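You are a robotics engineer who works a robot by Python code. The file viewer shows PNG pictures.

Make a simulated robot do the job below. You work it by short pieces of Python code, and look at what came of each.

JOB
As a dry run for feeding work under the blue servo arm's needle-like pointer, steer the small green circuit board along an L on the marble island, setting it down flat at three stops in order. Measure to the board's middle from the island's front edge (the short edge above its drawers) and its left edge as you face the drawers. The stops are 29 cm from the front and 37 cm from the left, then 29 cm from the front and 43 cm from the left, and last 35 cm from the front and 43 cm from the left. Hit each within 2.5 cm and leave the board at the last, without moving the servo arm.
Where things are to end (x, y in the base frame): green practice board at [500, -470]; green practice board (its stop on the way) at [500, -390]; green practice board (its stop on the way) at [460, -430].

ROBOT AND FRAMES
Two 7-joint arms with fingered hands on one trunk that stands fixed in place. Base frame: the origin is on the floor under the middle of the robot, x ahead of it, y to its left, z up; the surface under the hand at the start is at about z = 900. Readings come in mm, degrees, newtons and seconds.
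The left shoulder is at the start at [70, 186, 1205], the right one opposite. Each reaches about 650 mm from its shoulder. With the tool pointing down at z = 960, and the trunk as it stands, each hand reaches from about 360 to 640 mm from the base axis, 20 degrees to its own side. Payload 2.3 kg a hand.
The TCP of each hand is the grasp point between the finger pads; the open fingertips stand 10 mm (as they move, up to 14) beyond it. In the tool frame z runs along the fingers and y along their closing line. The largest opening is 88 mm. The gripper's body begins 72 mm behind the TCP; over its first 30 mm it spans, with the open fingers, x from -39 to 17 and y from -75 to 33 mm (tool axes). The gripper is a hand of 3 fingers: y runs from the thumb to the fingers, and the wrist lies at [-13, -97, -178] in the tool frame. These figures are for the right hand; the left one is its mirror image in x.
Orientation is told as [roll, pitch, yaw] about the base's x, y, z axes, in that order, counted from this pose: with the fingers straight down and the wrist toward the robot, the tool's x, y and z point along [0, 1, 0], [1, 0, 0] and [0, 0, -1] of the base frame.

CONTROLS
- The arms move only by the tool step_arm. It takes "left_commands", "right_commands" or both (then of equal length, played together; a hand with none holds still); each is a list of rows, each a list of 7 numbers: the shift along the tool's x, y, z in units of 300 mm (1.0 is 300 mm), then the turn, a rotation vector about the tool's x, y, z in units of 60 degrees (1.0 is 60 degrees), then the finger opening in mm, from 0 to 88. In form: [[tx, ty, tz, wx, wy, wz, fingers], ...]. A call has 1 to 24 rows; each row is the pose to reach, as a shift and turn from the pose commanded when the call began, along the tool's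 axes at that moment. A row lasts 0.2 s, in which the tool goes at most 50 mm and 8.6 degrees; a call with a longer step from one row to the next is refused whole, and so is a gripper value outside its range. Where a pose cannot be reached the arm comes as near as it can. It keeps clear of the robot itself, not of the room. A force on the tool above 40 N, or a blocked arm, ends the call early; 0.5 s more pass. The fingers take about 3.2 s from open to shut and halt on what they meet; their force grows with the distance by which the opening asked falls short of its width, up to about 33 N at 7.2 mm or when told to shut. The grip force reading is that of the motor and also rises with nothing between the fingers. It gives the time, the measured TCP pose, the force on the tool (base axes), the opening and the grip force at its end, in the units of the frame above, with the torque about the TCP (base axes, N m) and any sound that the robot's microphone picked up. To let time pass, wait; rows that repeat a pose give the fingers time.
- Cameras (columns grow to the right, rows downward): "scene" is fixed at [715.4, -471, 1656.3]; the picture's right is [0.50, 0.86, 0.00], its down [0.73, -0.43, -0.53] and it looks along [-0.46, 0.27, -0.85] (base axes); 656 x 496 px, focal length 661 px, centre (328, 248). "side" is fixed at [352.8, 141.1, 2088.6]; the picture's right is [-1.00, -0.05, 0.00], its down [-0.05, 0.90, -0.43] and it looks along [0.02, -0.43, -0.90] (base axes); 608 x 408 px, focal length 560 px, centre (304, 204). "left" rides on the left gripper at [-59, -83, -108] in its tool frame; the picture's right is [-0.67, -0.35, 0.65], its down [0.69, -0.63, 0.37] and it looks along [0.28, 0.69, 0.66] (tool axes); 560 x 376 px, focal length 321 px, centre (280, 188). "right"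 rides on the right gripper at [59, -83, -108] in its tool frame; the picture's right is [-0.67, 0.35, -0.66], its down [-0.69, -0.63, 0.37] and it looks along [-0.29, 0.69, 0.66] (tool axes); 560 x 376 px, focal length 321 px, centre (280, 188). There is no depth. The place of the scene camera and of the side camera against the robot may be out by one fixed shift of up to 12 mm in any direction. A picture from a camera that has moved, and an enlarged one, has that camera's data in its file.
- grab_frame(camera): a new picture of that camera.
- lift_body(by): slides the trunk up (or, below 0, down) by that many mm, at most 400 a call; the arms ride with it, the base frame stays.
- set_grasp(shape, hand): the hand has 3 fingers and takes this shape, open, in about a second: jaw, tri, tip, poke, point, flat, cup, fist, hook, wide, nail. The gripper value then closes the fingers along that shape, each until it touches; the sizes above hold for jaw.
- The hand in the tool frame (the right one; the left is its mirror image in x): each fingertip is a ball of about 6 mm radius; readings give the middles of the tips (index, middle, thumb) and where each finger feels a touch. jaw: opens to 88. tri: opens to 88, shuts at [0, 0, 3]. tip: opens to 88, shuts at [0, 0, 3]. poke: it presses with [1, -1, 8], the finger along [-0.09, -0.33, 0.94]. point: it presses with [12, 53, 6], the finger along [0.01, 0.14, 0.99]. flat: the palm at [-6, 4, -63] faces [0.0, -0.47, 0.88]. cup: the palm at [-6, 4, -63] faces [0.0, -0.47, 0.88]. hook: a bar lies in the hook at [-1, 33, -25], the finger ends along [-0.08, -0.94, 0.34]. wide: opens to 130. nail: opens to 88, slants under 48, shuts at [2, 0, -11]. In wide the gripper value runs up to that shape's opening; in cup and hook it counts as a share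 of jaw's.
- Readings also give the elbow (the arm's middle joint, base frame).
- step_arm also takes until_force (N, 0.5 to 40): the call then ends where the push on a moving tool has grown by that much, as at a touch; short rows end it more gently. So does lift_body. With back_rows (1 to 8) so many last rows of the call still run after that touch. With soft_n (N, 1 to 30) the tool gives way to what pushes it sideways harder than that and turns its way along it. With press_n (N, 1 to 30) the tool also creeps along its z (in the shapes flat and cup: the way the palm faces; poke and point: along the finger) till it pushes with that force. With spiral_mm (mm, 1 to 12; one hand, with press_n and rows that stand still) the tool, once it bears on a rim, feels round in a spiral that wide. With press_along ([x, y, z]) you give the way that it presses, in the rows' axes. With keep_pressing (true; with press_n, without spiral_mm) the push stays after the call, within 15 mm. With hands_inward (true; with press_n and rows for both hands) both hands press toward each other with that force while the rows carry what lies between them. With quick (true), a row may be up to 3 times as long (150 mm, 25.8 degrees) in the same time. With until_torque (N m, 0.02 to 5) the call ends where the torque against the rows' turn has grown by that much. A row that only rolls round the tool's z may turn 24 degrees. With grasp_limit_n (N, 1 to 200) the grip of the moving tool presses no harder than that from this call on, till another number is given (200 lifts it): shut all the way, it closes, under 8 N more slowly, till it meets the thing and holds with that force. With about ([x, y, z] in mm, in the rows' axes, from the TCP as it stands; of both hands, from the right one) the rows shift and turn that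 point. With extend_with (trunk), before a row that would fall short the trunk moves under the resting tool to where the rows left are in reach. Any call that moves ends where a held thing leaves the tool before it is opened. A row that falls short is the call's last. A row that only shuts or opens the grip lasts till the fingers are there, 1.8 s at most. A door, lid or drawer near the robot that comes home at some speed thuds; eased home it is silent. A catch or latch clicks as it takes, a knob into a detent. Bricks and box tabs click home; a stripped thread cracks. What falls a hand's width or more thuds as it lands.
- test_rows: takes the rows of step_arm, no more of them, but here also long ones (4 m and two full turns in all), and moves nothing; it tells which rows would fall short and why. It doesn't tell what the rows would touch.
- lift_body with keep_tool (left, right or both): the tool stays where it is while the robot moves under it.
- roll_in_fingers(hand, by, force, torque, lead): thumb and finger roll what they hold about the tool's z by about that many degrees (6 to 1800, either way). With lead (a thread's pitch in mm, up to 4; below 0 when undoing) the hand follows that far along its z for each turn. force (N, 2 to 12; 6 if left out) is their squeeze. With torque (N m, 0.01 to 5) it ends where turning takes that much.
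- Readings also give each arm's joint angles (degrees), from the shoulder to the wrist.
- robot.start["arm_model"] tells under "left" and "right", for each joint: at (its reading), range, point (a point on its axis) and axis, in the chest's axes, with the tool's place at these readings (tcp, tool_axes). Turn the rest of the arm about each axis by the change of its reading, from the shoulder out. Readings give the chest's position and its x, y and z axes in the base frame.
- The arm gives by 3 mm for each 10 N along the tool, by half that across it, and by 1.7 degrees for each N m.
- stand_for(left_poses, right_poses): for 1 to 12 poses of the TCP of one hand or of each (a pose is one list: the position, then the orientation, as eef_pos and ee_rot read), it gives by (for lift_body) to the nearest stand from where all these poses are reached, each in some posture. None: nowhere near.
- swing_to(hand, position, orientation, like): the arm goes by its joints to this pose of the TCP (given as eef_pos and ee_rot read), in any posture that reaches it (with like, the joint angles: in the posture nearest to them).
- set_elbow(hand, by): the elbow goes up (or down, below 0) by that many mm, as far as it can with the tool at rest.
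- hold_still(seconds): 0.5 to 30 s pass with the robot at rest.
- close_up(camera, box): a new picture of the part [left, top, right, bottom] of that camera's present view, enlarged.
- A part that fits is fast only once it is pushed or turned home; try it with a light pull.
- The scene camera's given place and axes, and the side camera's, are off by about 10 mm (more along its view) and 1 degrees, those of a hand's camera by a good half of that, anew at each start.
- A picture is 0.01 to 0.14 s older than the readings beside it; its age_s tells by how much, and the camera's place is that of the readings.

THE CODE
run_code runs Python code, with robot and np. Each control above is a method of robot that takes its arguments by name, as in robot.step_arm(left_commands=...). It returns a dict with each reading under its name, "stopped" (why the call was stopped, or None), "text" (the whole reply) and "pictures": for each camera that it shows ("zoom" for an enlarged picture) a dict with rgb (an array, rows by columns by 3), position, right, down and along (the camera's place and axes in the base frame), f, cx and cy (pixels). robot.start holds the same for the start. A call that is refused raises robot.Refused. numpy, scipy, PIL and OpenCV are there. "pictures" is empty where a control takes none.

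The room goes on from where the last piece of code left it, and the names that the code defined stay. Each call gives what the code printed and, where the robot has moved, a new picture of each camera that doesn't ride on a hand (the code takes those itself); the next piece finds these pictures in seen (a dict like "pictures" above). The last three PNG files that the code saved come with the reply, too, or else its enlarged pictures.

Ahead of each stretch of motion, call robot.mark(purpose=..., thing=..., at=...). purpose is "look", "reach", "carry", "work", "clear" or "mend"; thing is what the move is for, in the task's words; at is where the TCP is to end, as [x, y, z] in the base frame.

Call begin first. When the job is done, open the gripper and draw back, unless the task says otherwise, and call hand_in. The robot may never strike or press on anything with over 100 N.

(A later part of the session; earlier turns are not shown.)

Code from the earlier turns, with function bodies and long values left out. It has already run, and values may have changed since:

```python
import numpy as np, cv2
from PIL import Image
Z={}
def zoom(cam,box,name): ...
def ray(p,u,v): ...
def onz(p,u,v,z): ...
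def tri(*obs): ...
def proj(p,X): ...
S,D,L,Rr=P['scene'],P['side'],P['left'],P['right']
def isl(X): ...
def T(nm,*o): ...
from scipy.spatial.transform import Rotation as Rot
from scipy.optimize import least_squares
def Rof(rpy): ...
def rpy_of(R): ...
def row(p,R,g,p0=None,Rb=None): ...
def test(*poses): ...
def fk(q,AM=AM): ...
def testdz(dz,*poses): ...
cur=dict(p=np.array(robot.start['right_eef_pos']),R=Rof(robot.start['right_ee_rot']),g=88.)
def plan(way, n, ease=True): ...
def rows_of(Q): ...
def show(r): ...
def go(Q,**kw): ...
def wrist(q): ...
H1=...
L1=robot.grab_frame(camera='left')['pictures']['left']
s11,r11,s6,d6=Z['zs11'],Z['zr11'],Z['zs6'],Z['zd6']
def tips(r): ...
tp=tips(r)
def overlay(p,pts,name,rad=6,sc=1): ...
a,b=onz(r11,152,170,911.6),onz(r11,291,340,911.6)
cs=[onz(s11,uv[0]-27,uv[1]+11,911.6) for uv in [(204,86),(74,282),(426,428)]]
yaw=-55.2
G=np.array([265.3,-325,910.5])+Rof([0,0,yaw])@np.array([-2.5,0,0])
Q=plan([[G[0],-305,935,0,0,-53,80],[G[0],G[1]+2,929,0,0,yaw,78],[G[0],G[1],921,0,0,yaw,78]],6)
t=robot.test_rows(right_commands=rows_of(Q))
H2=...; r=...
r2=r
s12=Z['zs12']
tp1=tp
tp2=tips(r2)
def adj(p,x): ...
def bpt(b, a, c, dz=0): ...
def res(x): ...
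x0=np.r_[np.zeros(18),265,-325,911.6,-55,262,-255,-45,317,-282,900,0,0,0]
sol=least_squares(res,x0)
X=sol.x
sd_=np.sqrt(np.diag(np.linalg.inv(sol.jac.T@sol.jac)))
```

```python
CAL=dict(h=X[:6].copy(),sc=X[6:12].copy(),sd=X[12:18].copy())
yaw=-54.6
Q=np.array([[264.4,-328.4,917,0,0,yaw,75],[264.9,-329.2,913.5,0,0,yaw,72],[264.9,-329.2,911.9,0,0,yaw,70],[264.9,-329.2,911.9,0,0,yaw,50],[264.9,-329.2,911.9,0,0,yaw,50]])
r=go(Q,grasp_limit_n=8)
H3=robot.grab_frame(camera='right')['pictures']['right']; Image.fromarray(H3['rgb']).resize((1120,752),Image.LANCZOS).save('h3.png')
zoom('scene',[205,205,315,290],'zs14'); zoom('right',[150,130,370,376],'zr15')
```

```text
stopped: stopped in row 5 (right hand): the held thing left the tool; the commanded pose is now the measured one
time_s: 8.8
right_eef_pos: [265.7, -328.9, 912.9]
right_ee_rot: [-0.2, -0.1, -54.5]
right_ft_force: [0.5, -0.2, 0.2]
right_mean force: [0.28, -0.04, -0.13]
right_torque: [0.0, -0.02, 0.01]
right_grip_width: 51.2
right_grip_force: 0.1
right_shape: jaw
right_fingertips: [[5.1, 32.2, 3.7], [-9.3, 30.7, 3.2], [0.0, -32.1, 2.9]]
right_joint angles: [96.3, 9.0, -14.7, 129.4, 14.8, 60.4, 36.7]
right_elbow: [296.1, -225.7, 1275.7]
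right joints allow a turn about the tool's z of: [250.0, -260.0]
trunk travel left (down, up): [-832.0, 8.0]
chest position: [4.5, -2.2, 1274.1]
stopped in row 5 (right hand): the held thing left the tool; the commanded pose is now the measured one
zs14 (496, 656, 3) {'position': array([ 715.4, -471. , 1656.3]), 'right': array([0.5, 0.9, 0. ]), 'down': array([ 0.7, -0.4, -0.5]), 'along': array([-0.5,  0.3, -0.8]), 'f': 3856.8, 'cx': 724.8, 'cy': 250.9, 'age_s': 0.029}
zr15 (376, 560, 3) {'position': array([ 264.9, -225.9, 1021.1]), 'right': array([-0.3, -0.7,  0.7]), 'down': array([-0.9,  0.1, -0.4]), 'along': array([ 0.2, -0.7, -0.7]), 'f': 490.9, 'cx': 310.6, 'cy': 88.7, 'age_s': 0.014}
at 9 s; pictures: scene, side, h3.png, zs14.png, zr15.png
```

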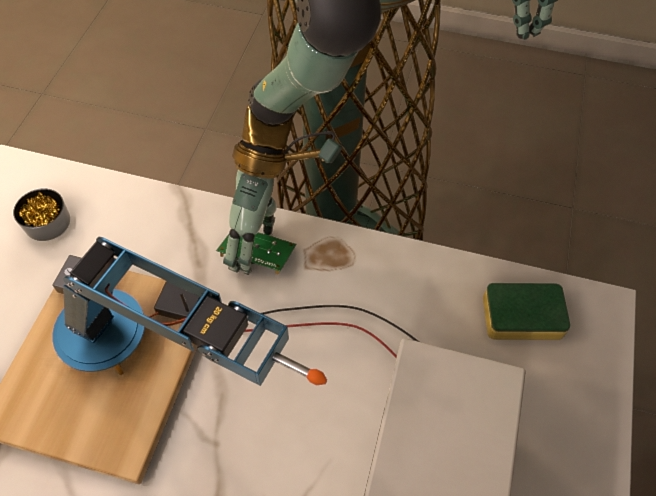

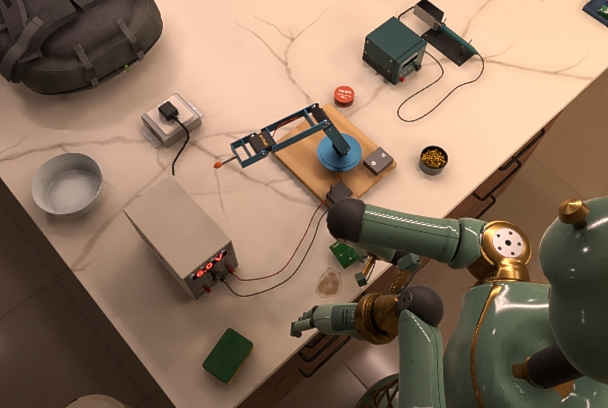

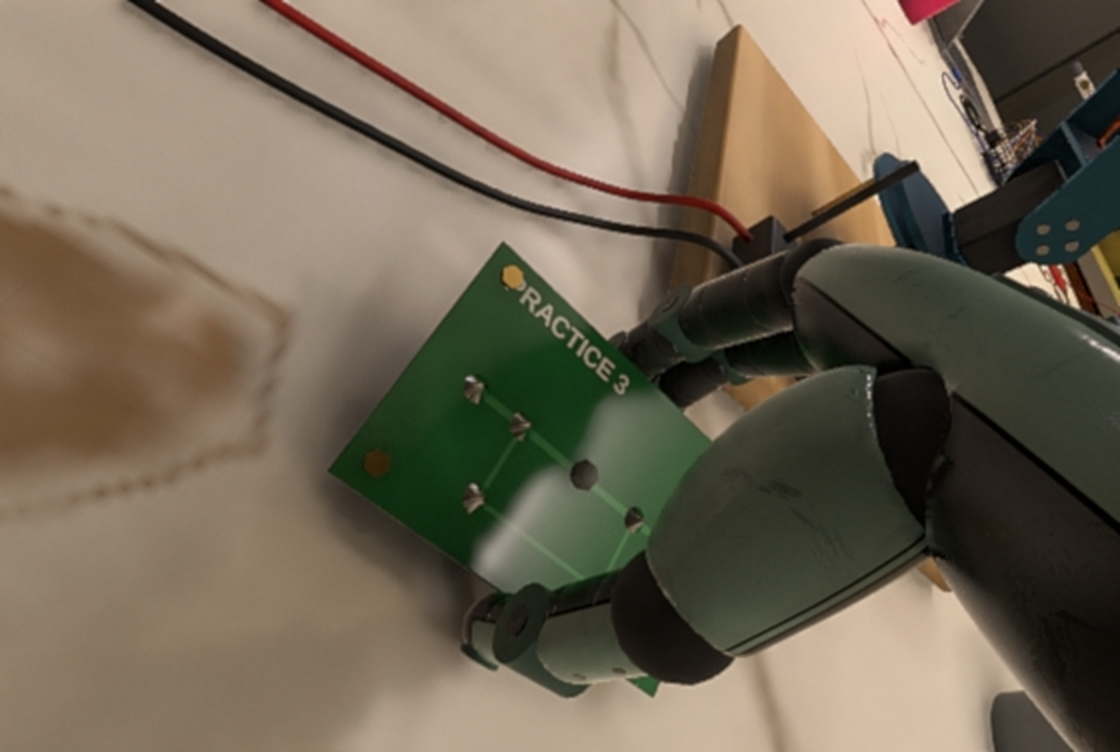

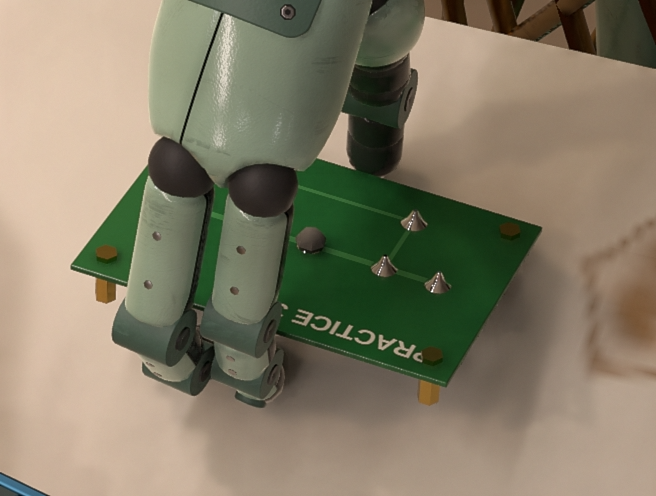

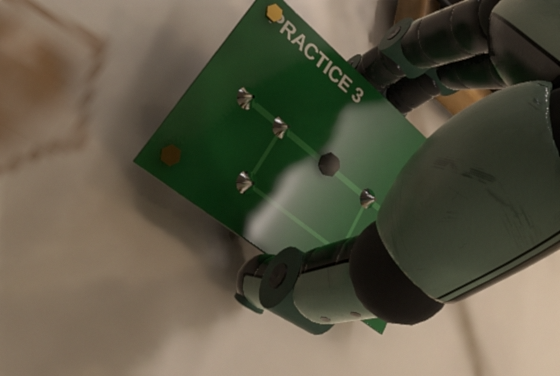

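```python
r3=r; s14=Z['zs14']
def fit6(obs,x0):
    def f(x):
        Rb=Rot.from_euler('xyz',x[3:],degrees=True).as_matrix(); o=[]
        for p,c,(a,cc),uv,sig in obs: o.extend((proj(adj(p,CAL[c]),x[:3]+Rb@np.array([cc,a,0.]))-np.array(uv))/sig)
        return np.array(o)
    so=least_squares(f,np.array(x0,float)); return so.x,so.fun
obs=[(H3,'h',ac,np.array(uv)/2,.7) for ac,uv in [((45,30),(503,241)),((45,-30),(328,470)),((-45,-30),(655,697))]]+[(s14,'sc',ac,uv,1.5) for ac,uv in [((45,30),(447,381)),((45,-30),(542,227)),((-45,30),(70,265))]]
b,e=fit6(obs,[265,-326,915,0,0,-55]);print(b,e)
Rb=Rot.from_euler('xyz',b[3:],degrees=True).as_matrix(); Rt=Rof(r3['right_ee_rot'])
for nm,v in dict(back=(30,0,-.8),front=(-30,0,-.8),fFL=(-24,39,-11.6),fFR=(-24,-39,-11.6),fBL=(24,39,-11.6),fBR=(24,-39,-11.6)).items():
    Xw=b[:3]+Rb@np.array(v);print(nm,Xw,'tool',Rt.T@(Xw-r3['right_eef_pos']))
zoom('right',[290,130,400,215],'zr16');zoom('scene',[215,222,275,282],'zs16');zoom('right',[215,275,320,360],'zr17')
```

```text
[ 269.  -327.6  920.4   -0.2  -19.5  -48.7] [ 0.3 -0.6  0.3  0.9 -0.4 -0.2 -0.2  0.9  0.2 -0.3  0.4 -0.4]
back [ 287.9 -349.1  929.7] tool [  6.3  29.3 -16.7]
front [ 250.6 -306.6  909.6] tool [  0.6 -27.    3.2]
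fFL [ 286.  -287.9  901.3] tool [ 40.4 -21.7  11.4]
fFR [ 227.3 -339.3  901.6] tool [-37.2 -13.9  11.4]
fBL [ 315.8 -321.9  917.4] tool [44.9 23.4 -4.6]
fBR [ 257.2 -373.3  917.6] tool [-32.7  31.2  -4.6]
zr16 (376, 560, 3) {'position': array([ 264.9, -225.9, 1021.1]), 'right': array([-0.3, -0.7,  0.7]), 'down': array([-0.9,  0.1, -0.4]), 'along': array([ 0.2, -0.7, -0.7]), 'f': 1420.7, 'cx': -7.5, 'cy': 256.6, 'age_s': 0.014}
zs16 (496, 656, 3) {'position': array([ 715.4, -471. , 1656.3]), 'right': array([0.5, 0.9, 0. ]), 'down': array([ 0.7, -0.4, -0.5]), 'along': array([-0.5,  0.3, -0.8]), 'f': 5463.8, 'cx': 1014.1, 'cy': 214.9, 'age_s': 0.029}
zr17 (376, 560, 3) {'position': array([ 264.9, -225.9, 1021.1]), 'right': array([-0.3, -0.7,  0.7]), 'down': array([-0.9,  0.1, -0.4]), 'along': array([ 0.2, -0.7, -0.7]), 'f': 1420.7, 'cx': 335.3, 'cy': -384.8, 'age_s': 0.014}
at 9 s; pictures: zr16.png, zs16.png, zr17.png
```

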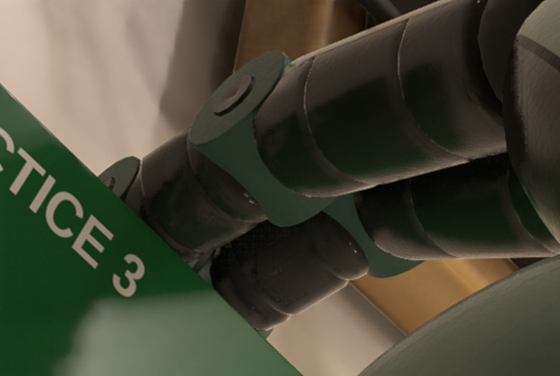

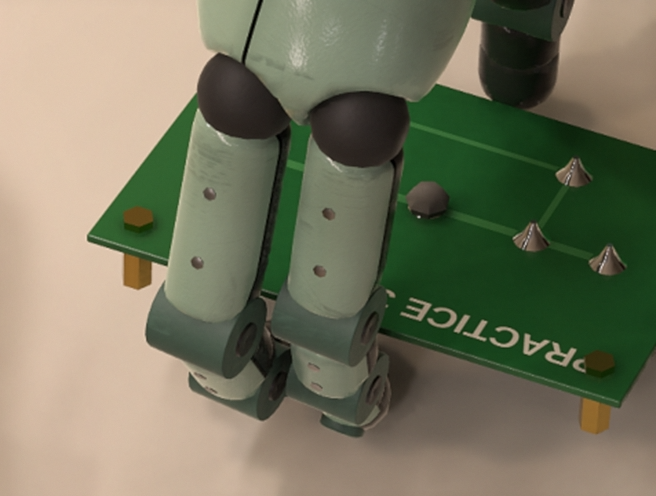

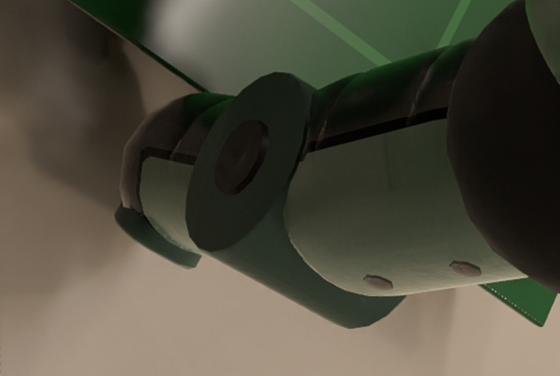

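```python
for h_ in (9.6,11.6,13.6):
    print(h_,[proj(adj(Z['zs16'],CAL['sc']),b[:3]+Rb@np.array(v)) for v in [(24,39,0),(24,39,-h_),(26.8,39,-h_),(24,-39,0),(26.8,-39,-h_)]])
robot.mark(purpose='mend',thing='green circuit board',at=[265.7,-328.9,914.5])
p=cur['p']; e=rpy_of(cur['R'])
Q=np.array([[*p,*e,g] for g in (54.5,58,61.5,65,69,72)])
r=go(Q); r4=r
H4=robot.grab_frame(camera='right')['pictures']['right']; Image.fromarray(H4['rgb']).resize((1120,752),Image.LANCZOS).save('h4.png')
zoom('scene',[205,205,315,290],'zs18'); zoom('right',[280,140,390,225],'zr18')
```

```text
9.6 [array([598.4, 366.7]), array([594.1, 412.8]), array([587.4, 423.6]), array([138.9, 223.1]), array([130.1, 279.7])]
11.6 [array([598.4, 366.7]), array([593.2, 422.4]), array([586.6, 433.1]), array([138.9, 223.1]), array([129.9, 289.3])]
13.6 [array([598.4, 366.7]), array([592.3, 431.9]), array([585.7, 442.6]), array([138.9, 223.1]), array([129.7, 298.8])]
stopped: None
time_s: 10.4
right_eef_pos: [265.7, -328.8, 912.9]
right_ee_rot: [-0.2, -0.1, -54.5]
right_ft_force: [0.0, -0.1, -0.2]
right_mean force: [0.1, -0.02, -0.23]
right_torque: [0.02, -0.01, -0.01]
right_grip_width: 73.1
right_grip_force: 0.0
right_shape: jaw
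right_fingertips: [[4.5, 40.6, 3.7], [-8.6, 42.5, 4.0], [-0.8, -41.2, 3.4]]
right_joint angles: [96.3, 9.0, -14.6, 129.4, 14.8, 60.4, 36.7]
right_elbow: [296.1, -225.7, 1275.7]
right joints allow a turn about the tool's z of: [250.0, -260.0]
trunk travel left (down, up): [-832.0, 8.0]
chest position: [4.5, -2.3, 1274.1]
zs18 (496, 656, 3) {'position': array([ 715.4, -471. , 1656.3]), 'right': array([0.5, 0.9, 0. ]), 'down': array([ 0.7, -0.4, -0.5]), 'along': array([-0.5,  0.3, -0.8]), 'f': 3856.8, 'cx': 724.8, 'cy': 250.9, 'age_s': 0.015}
zr18 (376, 560, 3) {'position': array([ 264.8, -225.7, 1021.1]), 'right': array([-0.3, -0.7,  0.7]), 'down': array([-0.9,  0.1, -0.4]), 'along': array([ 0.2, -0.7, -0.7]), 'f': 1420.7, 'cx': 36.7, 'cy': 212.3, 'age_s': 0.034}
at 10 s; pictures: scene, side, h4.png, zs18.png, zr18.png
```

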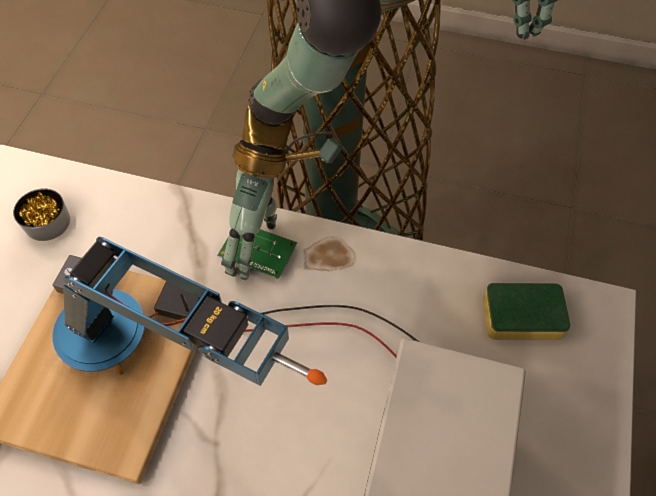

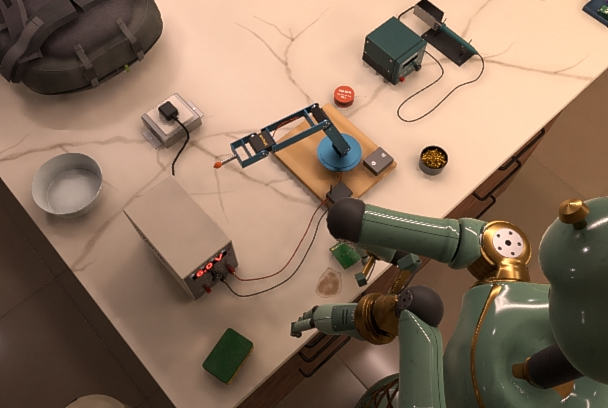

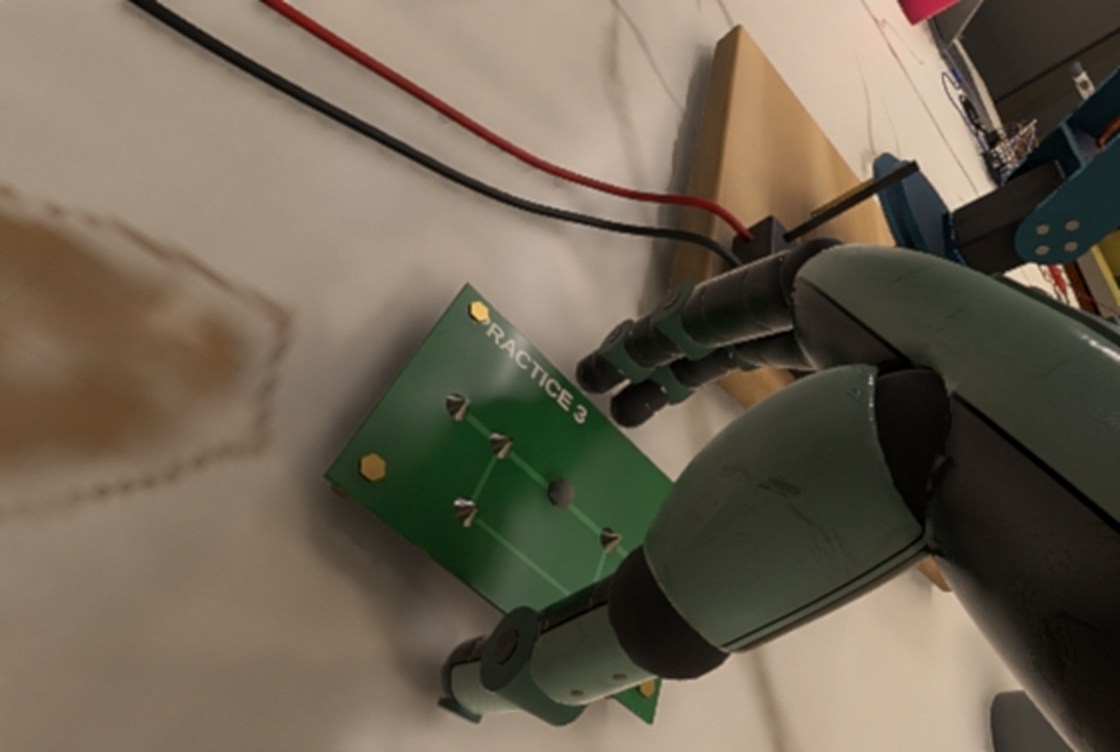

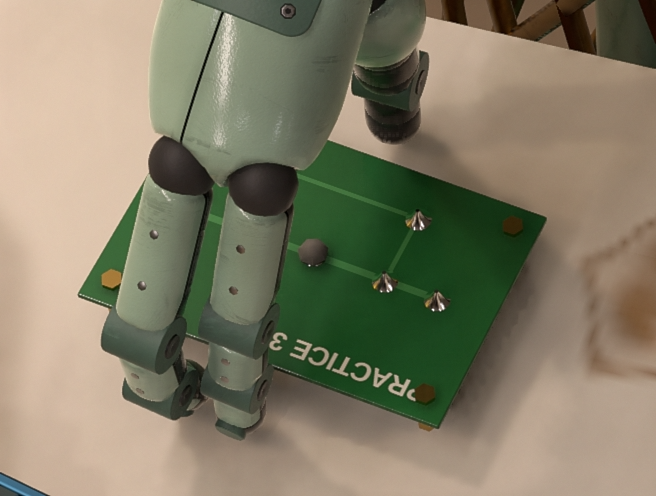

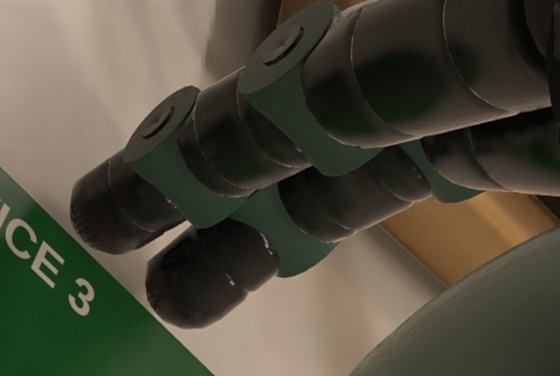

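```python
s18,r18=Z['zs18'],Z['zr18']
obs=[(H4,'h',ac,np.array(uv)/2,.7) for ac,uv in [((45,30),(468,282)),((45,-30),(323,475)),((-45,-30),(653,724))]]+[(s18,'sc',ac,uv,1.5) for ac,uv in [((45,30),(439,426)),((45,-30),(547,217)),((-45,30),(78,294))]]
b,e=fit6(obs,[265,-326,915,0,0,-55]);print(b,e)
def tool(r,X): return Rof(r['right_ee_rot']).T@(np.array(X)-r['right_eef_pos'])
print('board in tool',tool(r4,b[:3]))
A=lambda p,c:adj(p,CAL[c])
for nm,u1,u2 in [('DIP',(158,124),(266,392)),('PIP',(285,47),(271,331)),('idx tip',(118,205),(240,413)),('mid tip',(196,280),(184,388))]:
    x,e=tri((A(r18,'h'),*u1),(A(s18,'sc'),*u2));print(nm,tool(r4,x),e)
zoom('scene',[218,250,263,284],'zs19');zoom('right',[275,160,345,220],'zr19');zoom('right',[205,295,305,370],'zr20')
overlay(A(Z['zs19'],'sc'),tips(r4),'o1.png');overlay(A(Z['zr19'],'h'),tips(r4),'o2.png');overlay(A(Z['zr20'],'h'),tips(r4),'o3.png')
```

```text
[ 266.8 -326.3  912.1   -0.3   -0.5  -51.6] [-0.5 -0.1  0.7  0.1 -0.2 -0.2  0.  -0.1  0.3  0.3 -0.  -0.4]
board in tool [ 2.3 -1.4  0.8]
DIP [ 13.3  40.2 -10.2] [0.6, 0.6]
PIP [ 15.   36.6 -32. ] [0.4, 0.4]
idx tip [ 6.  41.1  3.5] [0.3, 0.3]
mid tip [-8.3 41.1  2.6] [0.4, 0.4]
zs19 (496, 656, 3) {'position': array([ 715.4, -471. , 1656.3]), 'right': array([0.5, 0.9, 0. ]), 'down': array([ 0.7, -0.4, -0.5]), 'along': array([-0.5,  0.3, -0.8]), 'f': 9635.0, 'cx': 1603.6, 'cy': -29.0, 'age_s': 0.015}
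zr19 (376, 560, 3) {'position': array([ 264.8, -225.7, 1021.1]), 'right': array([-0.3, -0.7,  0.7]), 'down': array([-0.9,  0.1, -0.4]), 'along': array([ 0.2, -0.7, -0.7]), 'f': 2012.7, 'cx': 92.0, 'cy': 175.5, 'age_s': 0.034}
zr20 (376, 560, 3) {'position': array([ 264.8, -225.7, 1021.1]), 'right': array([-0.3, -0.7,  0.7]), 'down': array([-0.9,  0.1, -0.4]), 'along': array([ 0.2, -0.7, -0.7]), 'f': 1610.2, 'cx': 405.3, 'cy': -536.4, 'age_s': 0.034}
at 10 s; pictures: o1.png, o2.png, o3.png
```

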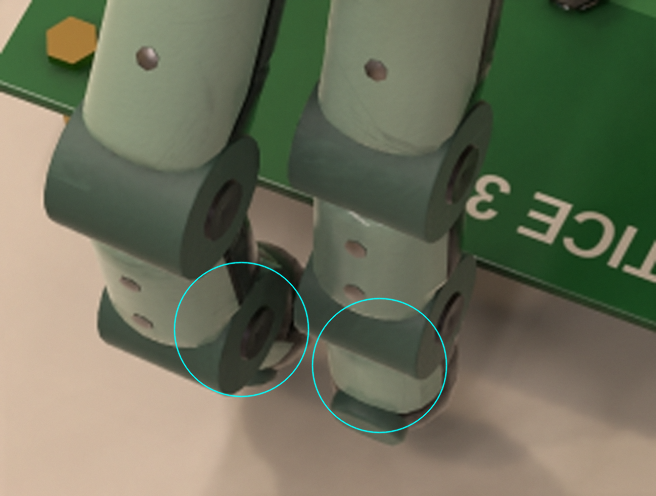

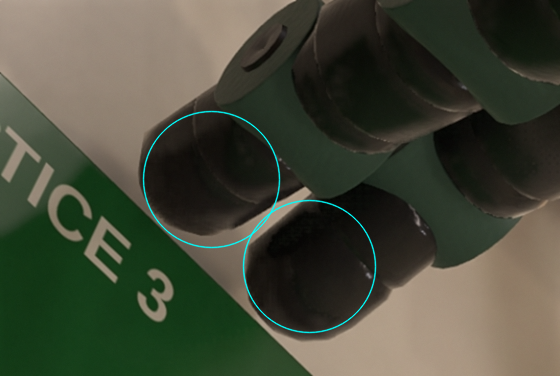

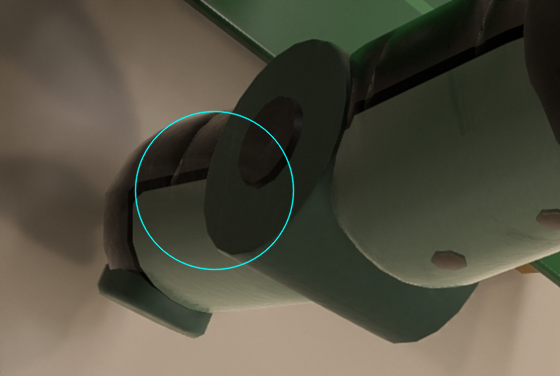

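```python
robot.mark(purpose='mend',thing='green circuit board',at=[265.1,-327.9,915.6])
yaw=-52.3
Q=np.array([[265.1,-327.9,915.6,0,0,yaw,69],[265.1,-327.9,915.6,0,0,yaw,66],[265.1,-327.9,915.6,0,0,yaw,55],[265.1,-327.9,915.6,0,0,yaw,55]])
r=go(Q,grasp_limit_n=4); r5=r
H5=robot.grab_frame(camera='right')['pictures']['right']; Image.fromarray(H5['rgb']).resize((1120,752),Image.LANCZOS).save('h5.png')
zoom('scene',[205,205,315,290],'zs21'); zoom('right',[280,140,390,225],'zr21')
```

```text
stopped: None
time_s: 12.1
right_eef_pos: [264.5, -326.9, 916.9]
right_ee_rot: [-0.1, 0.0, -52.4]
right_ft_force: [1.1, -0.6, 1.5]
right_mean force: [0.05, -0.02, 0.19]
right_torque: [-0.01, 0.0, 0.01]
right_grip_width: 57.3
right_grip_force: 4.5
right_shape: jaw
right_fingertips: [[5.1, 34.3, 2.3], [-8.6, 33.7, 3.2], [0.8, -35.0, 3.1]]
right_touch: [[5.6, 29.8, 4.6], [-9.0, 30.5, 5.3], [0.2, -29.9, 5.4]]
right_joint angles: [96.8, 9.1, -15.5, 130.5, 12.7, 61.6, 36.4]
right_elbow: [294.7, -228.1, 1279.2]
right joints allow a turn about the tool's z of: [50.0, -230.0]
trunk travel left (down, up): [-832.0, 8.0]
chest position: [4.3, -2.0, 1274.1]
zs21 (496, 656, 3) {'position': array([ 715.4, -471. , 1656.3]), 'right': array([0.5, 0.9, 0. ]), 'down': array([ 0.7, -0.4, -0.5]), 'along': array([-0.5,  0.3, -0.8]), 'f': 3856.8, 'cx': 724.8, 'cy': 250.9, 'age_s': 0.015}
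zr21 (376, 560, 3) {'position': array([ 260.3, -224.5, 1025.1]), 'right': array([-0.3, -0.7,  0.7]), 'down': array([-0.9,  0.1, -0.4]), 'along': array([ 0.2, -0.7, -0.7]), 'f': 1420.7, 'cx': 36.7, 'cy': 212.3, 'age_s': 0.034}
at 12 s; pictures: scene, side, h5.png, zs21.png, zr21.png
```

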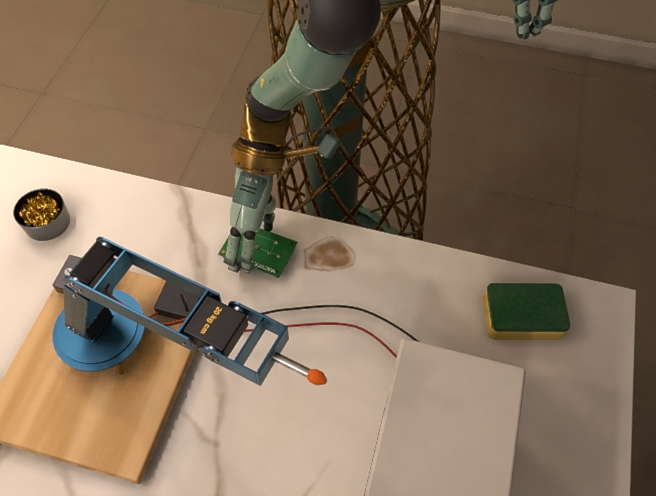

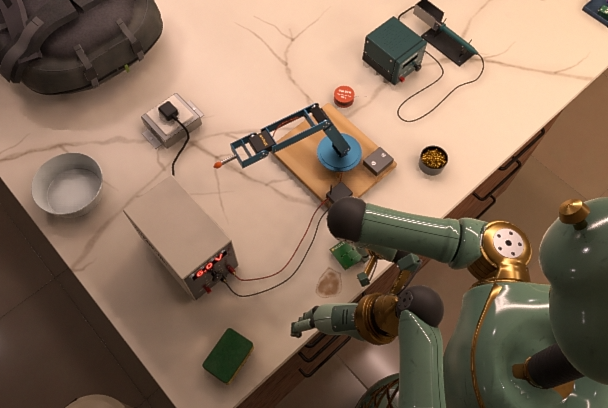

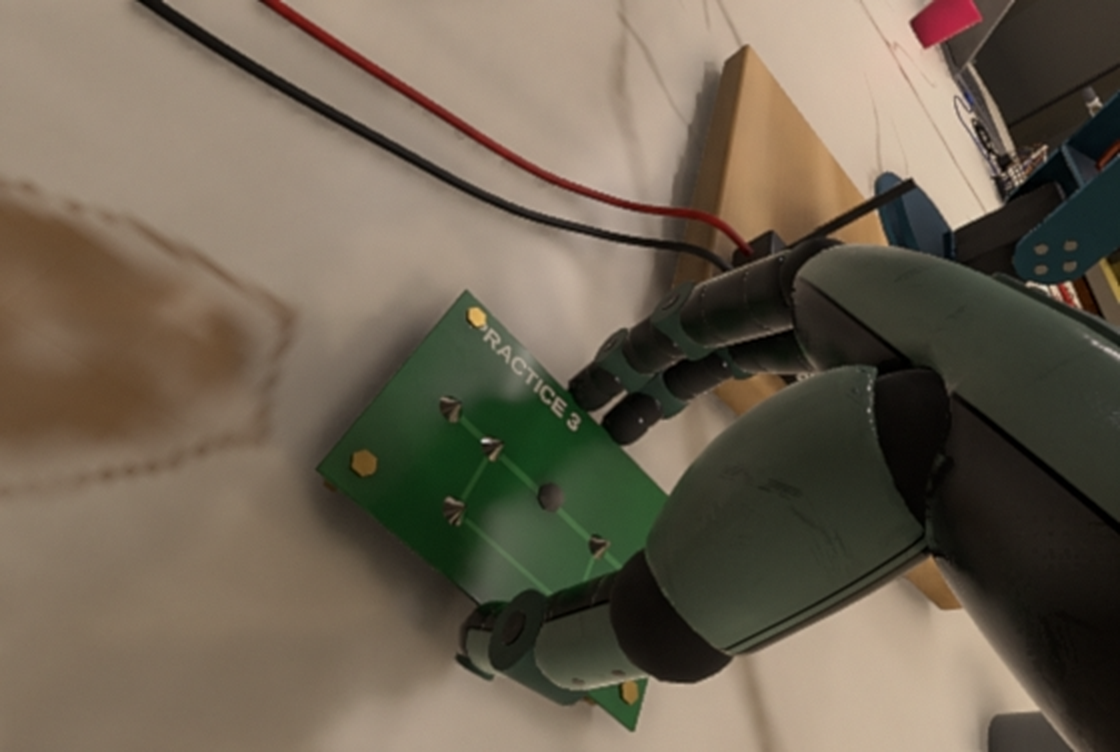

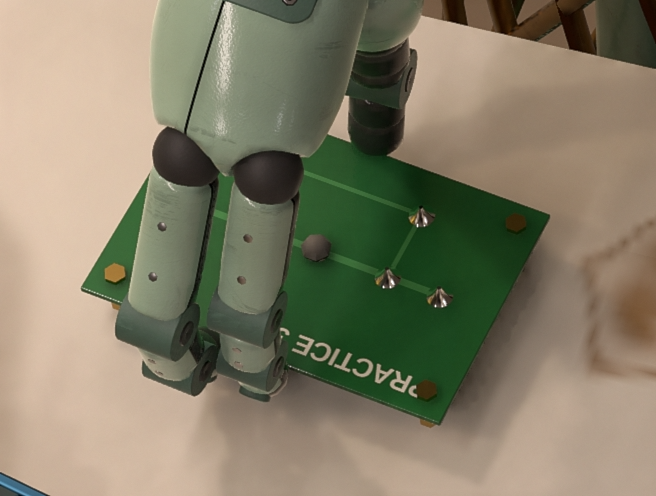

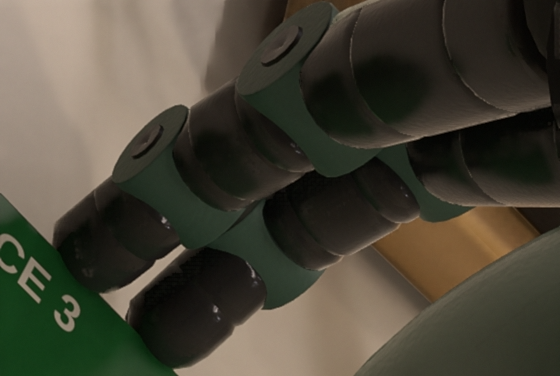

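```python
robot.mark(purpose='carry',thing='green circuit board',at=[500,-390,916])
Q=np.array([[265.1,-327.9,918,0,0,yaw,55],[265.6,-327.9,923,0,0,yaw,55],[268,-328,931,0,0,yaw+.3,55]])
r=go(Q); r6=r
H6=robot.grab_frame(camera='right')['pictures']['right']; Image.fromarray(H6['rgb']).resize((1120,752),Image.LANCZOS).save('h6.png')
zoom('scene',[205,200,315,285],'zs22')
```

```text
stopped: stopped in row 3 (right hand): the held thing left the tool; the commanded pose is now the measured one
time_s: 13.1
right_eef_pos: [267.5, -326.6, 931.2]
right_ee_rot: [-0.1, 0.2, -51.9]
right_ft_force: [0.3, -0.6, -0.2]
right_torque: [0.01, -0.02, 0.06]
right_grip_width: 54.5
right_grip_force: 0.1
right_shape: jaw
right_fingertips: [[5.2, 32.9, 3.2], [-9.6, 33.1, 3.9], [-0.5, -32.6, 3.2]]
right_joint angles: [100.8, 8.7, -16.8, 133.5, 11.5, 60.7, 35.9]
right_elbow: [295.1, -225.6, 1294.2]
right joints allow a turn about the tool's z of: [50.0, -250.0]
trunk travel left (down, up): [-832.0, 8.0]
chest position: [4.5, -2.3, 1274.1]
stopped in row 3 (right hand): the held thing left the tool; the commanded pose is now the measured one
zs22 (496, 656, 3) {'position': array([ 715.4, -471. , 1656.3]), 'right': array([0.5, 0.9, 0. ]), 'down': array([ 0.7, -0.4, -0.5]), 'along': array([-0.5,  0.3, -0.8]), 'f': 3856.8, 'cx': 724.8, 'cy': 280.1, 'age_s': 0.03}
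at 13 s; pictures: scene, side, h6.png, zs22.png
```

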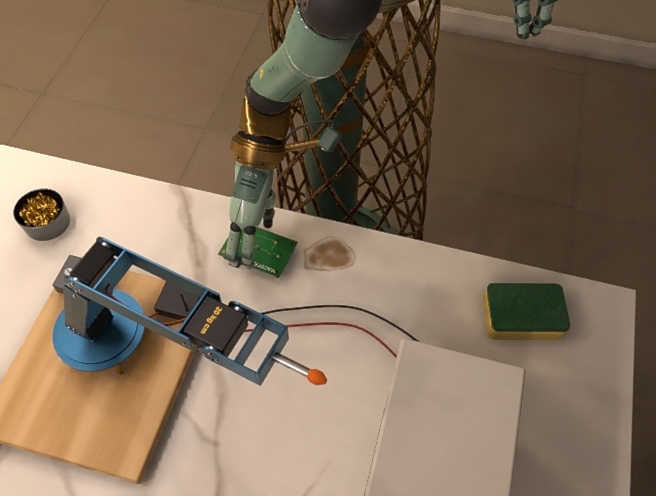

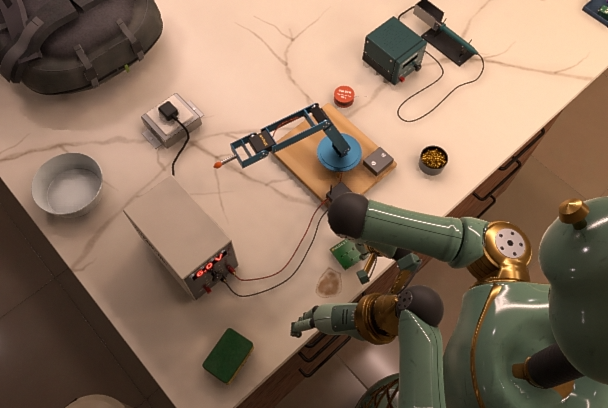

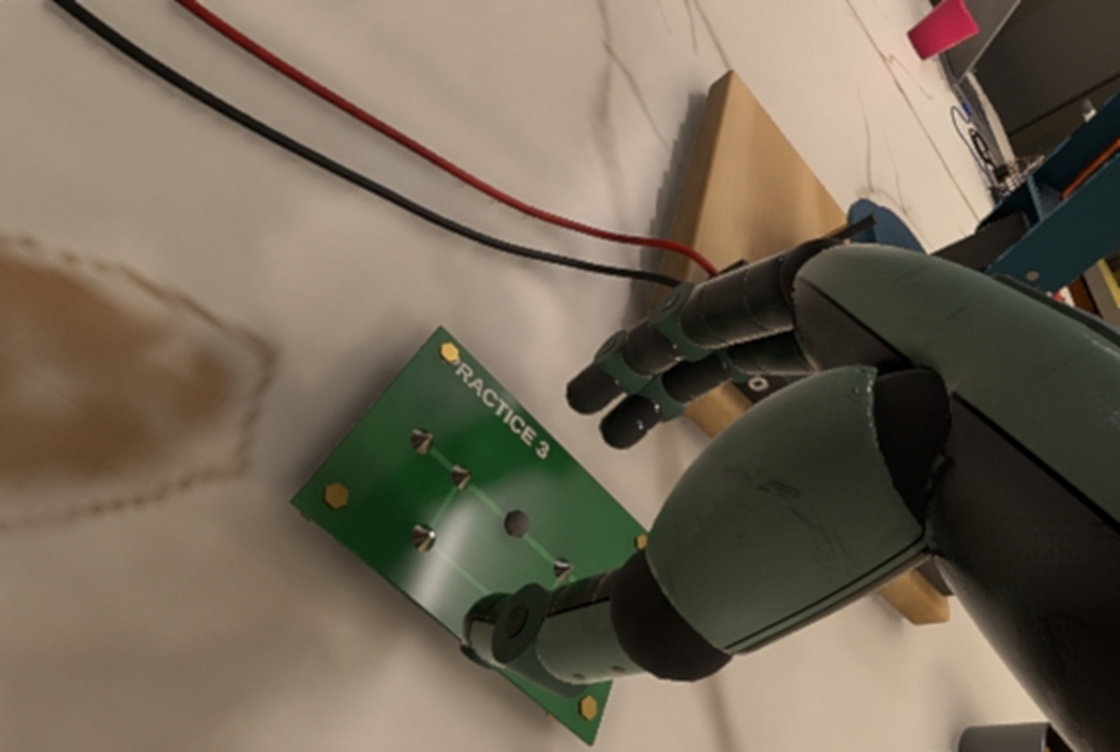

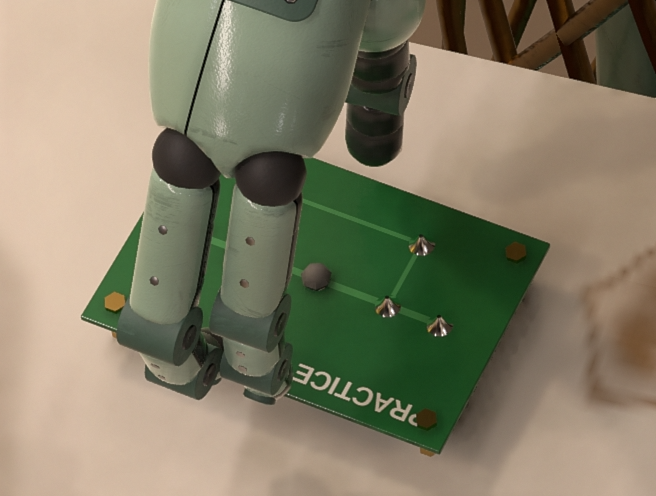

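```python
s22=Z['zs22']
obs=[(H6,'h',ac,np.array(uv)/2,.7) for ac,uv in [((45,30),(440,325)),((45,-30),(290,501)),((-45,-30),(592,746))]]+[(s22,'sc',ac,uv,1.5) for ac,uv in [((45,30),(440,451)),((45,-30),(550,244)),((-45,30),(81,316))]]
b,e=fit6(obs,[265,-326,915,0,0,-55]);print(b,e)
yaw=float(b[5]); G=b[:3]+Rof([0,0,yaw])@np.array([-.5,0,0]); G[2]=913.7; print(G)
robot.mark(purpose='mend',thing='green circuit board',at=list(map(float,G)))
Q=np.array([[G[0],G[1],z,0,0,yaw,g] for z,g in [(929.5,69),(926.5,69),(922,69),(917,69),(914.2,69),(913.0,69)]])
r=go(Q); r7=r; print(tool(r,b[:3]))
```

```text
[ 264.9 -325.   910.7   -0.4   -0.1  -52.1] [-0.5  0.1 -0.2 -0.2 -0.3 -0.7 -0.6 -0.1 -0.3 -0.5 -0.1 -0.4]
[ 264.6 -325.3  913.7]
stopped: None
time_s: 14.6
right_eef_pos: [263.4, -324.5, 912.0]
right_ee_rot: [-0.1, 0.2, -51.9]
right_ft_force: [-0.9, -0.4, 0.0]
right_torque: [-0.01, -0.01, 0.01]
right_grip_width: 70.0
right_grip_force: 0.0
right_shape: jaw
right_fingertips: [[5.3, 40.2, 3.3], [-9.0, 40.2, 3.9], [0.0, -40.7, 3.0]]
right_joint angles: [95.7, 9.1, -14.9, 129.7, 12.8, 62.0, 36.1]
right_elbow: [297.3, -227.0, 1275.2]
right joints allow a turn about the tool's z of: [270.0, -230.0]
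trunk travel left (down, up): [-832.0, 8.0]
chest position: [4.5, -2.3, 1274.1]
[0.9 1.3 1.3]
at 15 s; pictures: scene, side
```

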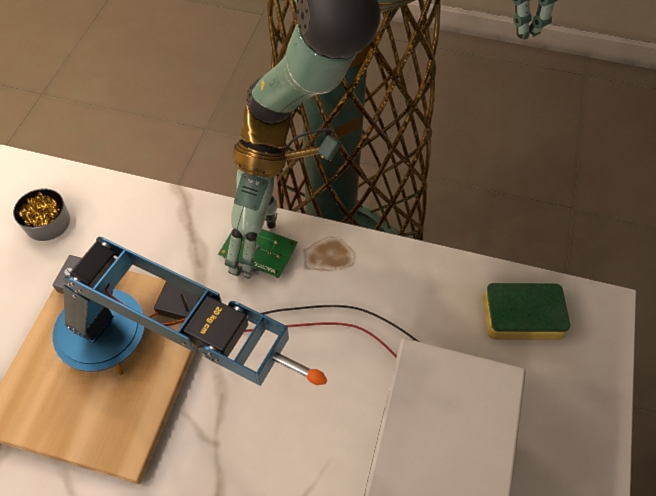

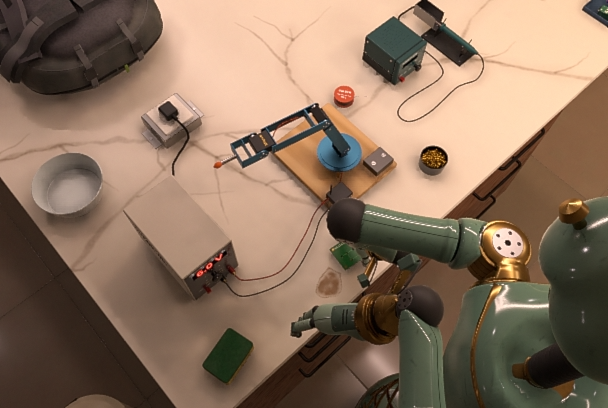

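```python
p=cur['p']+Rof([0,0,yaw])@np.array([0.3,1.3,0])+[0,0,1.5]
r=go(np.array([[*p,0,0,yaw,65.5]]))
if 913.1<=r['right_eef_pos'][2]<=914.6:
    r=go(np.array([[*p,0,0,yaw,55]]*2),grasp_limit_n=4); r8=r
    H8=robot.grab_frame(camera='right')['pictures']['right']; Image.fromarray(H8['rgb']).resize((1120,752),Image.LANCZOS).save('h8.png')
    zoom('scene',[205,205,315,290],'zs23')
```

```text
stopped: None
time_s: 15.2
right_eef_pos: [265.1, -325.7, 914.3]
right_ee_rot: [-0.1, 0.2, -51.9]
right_ft_force: [-0.1, -0.3, 0.0]
right_torque: [0.0, 0.01, 0.0]
right_grip_width: 67.4
right_grip_force: 1.7
right_shape: jaw
right_fingertips: [[5.0, 38.0, 4.6], [-8.7, 38.9, 4.5], [-0.5, -38.0, 2.9]]
right_joint angles: [96.3, 9.2, -15.2, 129.9, 12.5, 61.6, 36.0]
right_elbow: [298.2, -227.9, 1276.9]
right joints allow a turn about the tool's z of: [250.0, -230.0]
trunk travel left (down, up): [-832.0, 8.0]
chest position: [4.5, -2.3, 1274.1]
stopped: None
time_s: 16.5
right_eef_pos: [265.3, -325.7, 914.3]
right_ee_rot: [-0.1, 0.2, -51.9]
right_ft_force: [-0.5, 0.5, -0.5]
right_mean force: [-0.06, -0.14, 0.0]
right_torque: [-0.01, 0.02, -0.01]
right_grip_width: 59.4
right_grip_force: 4.5
right_shape: jaw
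right_fingertips: [[3.9, 32.8, 3.8], [-9.2, 34.2, 3.5], [0.1, -36.2, 3.0]]
right_touch: [[4.8, 29.4, 2.9], [-8.3, 28.9, 4.2], [-0.2, -30.6, 3.6]]
right_joint angles: [96.2, 9.2, -15.2, 129.8, 12.6, 61.6, 36.0]
right_elbow: [298.2, -227.9, 1276.9]
right joints allow a turn about the tool's z of: [250.0, -230.0]
trunk travel left (down, up): [-832.0, 8.0]
chest position: [4.5, -2.4, 1274.1]
zs23 (496, 656, 3) {'position': array([ 715.4, -471. , 1656.3]), 'right': array([0.5, 0.9, 0. ]), 'down': array([ 0.7, -0.4, -0.5]), 'along': array([-0.5,  0.3, -0.8]), 'f': 3856.8, 'cx': 724.8, 'cy': 250.9, 'age_s': 0.04}
at 16 s; pictures: scene, side, h8.png, zs23.png
```

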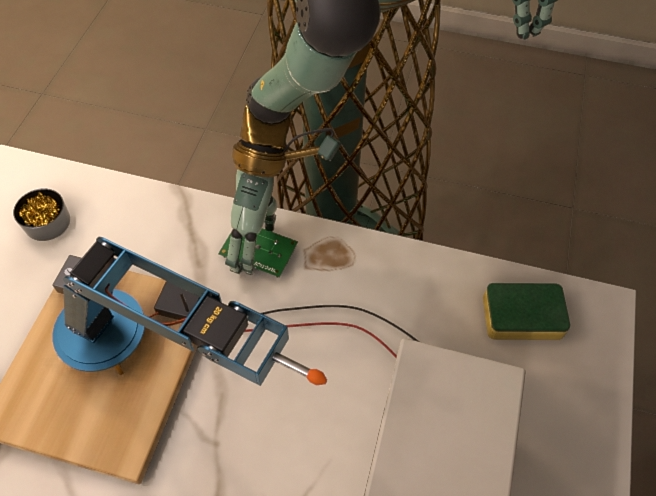

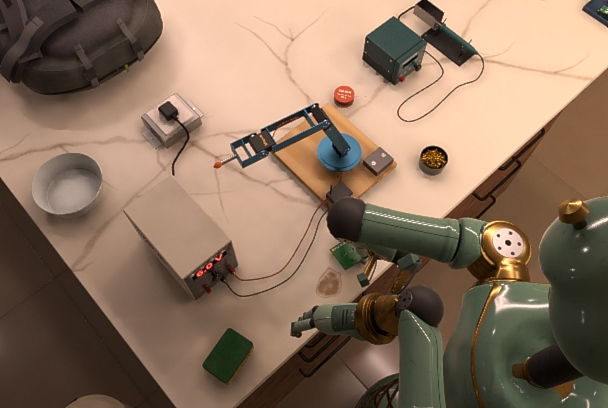

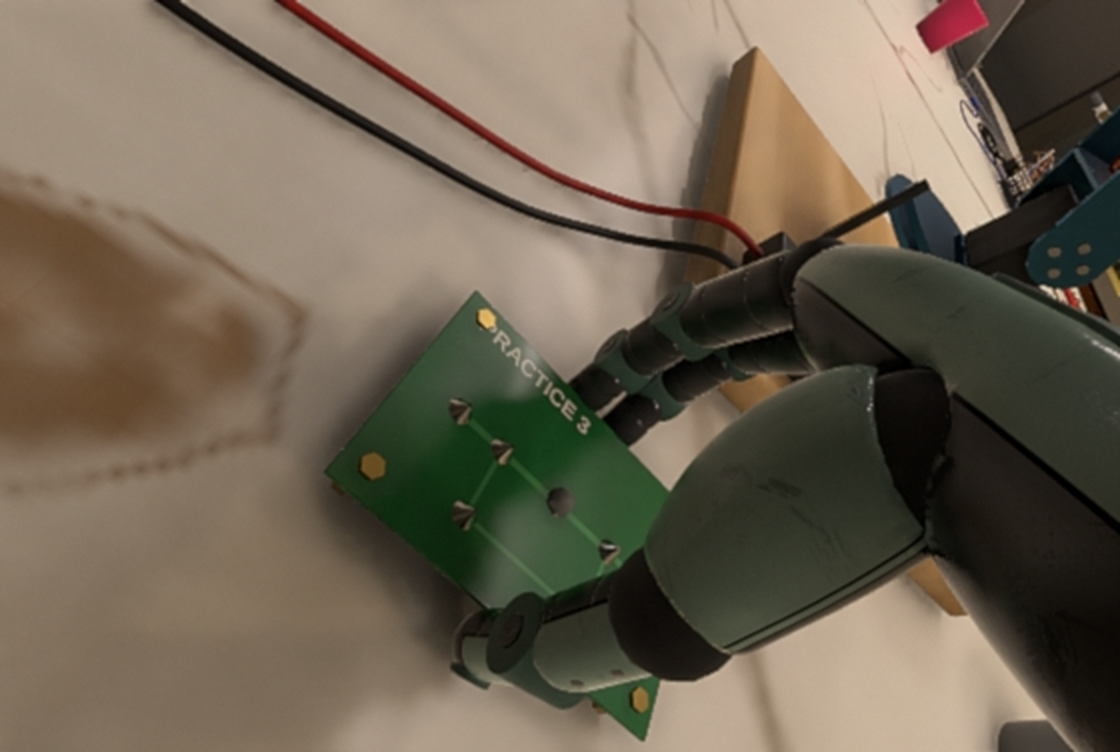

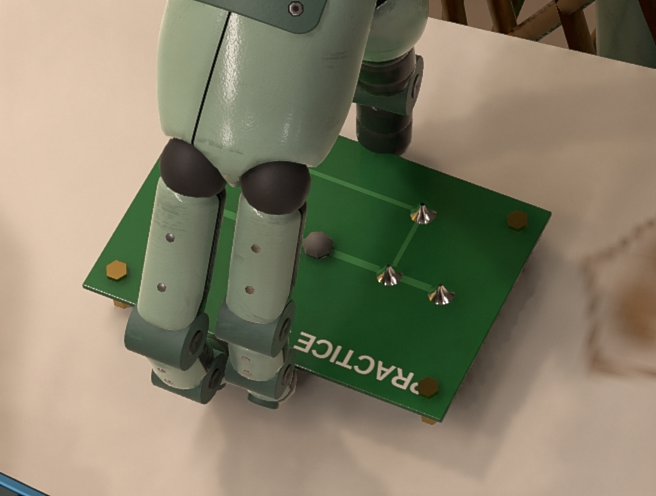

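```python
robot.mark(purpose='carry',thing='green circuit board',at=[500,-390,914])
p=cur['p'].copy()
Q=np.array([[*(p+d),0,0,yaw+dy,55] for d,dy in [((0,0,2.5),0),((0.5,0,8),0),((3,0,16),.2),((8,0,23),.6)]])
r=go(Q); r9=r
H9=robot.grab_frame(camera='right')['pictures']['right']; Image.fromarray(H9['rgb']).resize((1120,752),Image.LANCZOS).save('h9.png')
zoom('scene',[205,200,315,285],'zs24')
```

```text
stopped: None
time_s: 17.6
right_eef_pos: [273.3, -325.3, 936.8]
right_ee_rot: [0.0, -0.3, -51.6]
right_ft_force: [-0.2, 0.1, -0.1]
right_torque: [0.01, 0.02, 0.03]
right_grip_width: 58.1
right_grip_force: 4.0
right_shape: jaw
right_fingertips: [[3.9, 32.8, 3.8], [-8.6, 32.5, 3.9], [0.1, -36.2, 3.0]]
right_touch: [[5.0, 29.2, 2.8], [-9.5, 28.9, 2.8], [0.4, -30.9, 3.0]]
right_joint angles: [102.9, 8.2, -17.0, 134.2, 11.5, 60.0, 35.2]
right_elbow: [294.2, -225.0, 1304.1]
right joints allow a turn about the tool's z of: [50.0, -250.0]
trunk travel left (down, up): [-832.0, 8.0]
chest position: [4.5, -2.2, 1274.1]
zs24 (496, 656, 3) {'position': array([ 715.4, -471. , 1656.3]), 'right': array([0.5, 0.9, 0. ]), 'down': array([ 0.7, -0.4, -0.5]), 'along': array([-0.5,  0.3, -0.8]), 'f': 3856.8, 'cx': 724.8, 'cy': 280.1, 'age_s': 0.026}
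at 18 s; pictures: scene, side, h9.png, zs24.png
```

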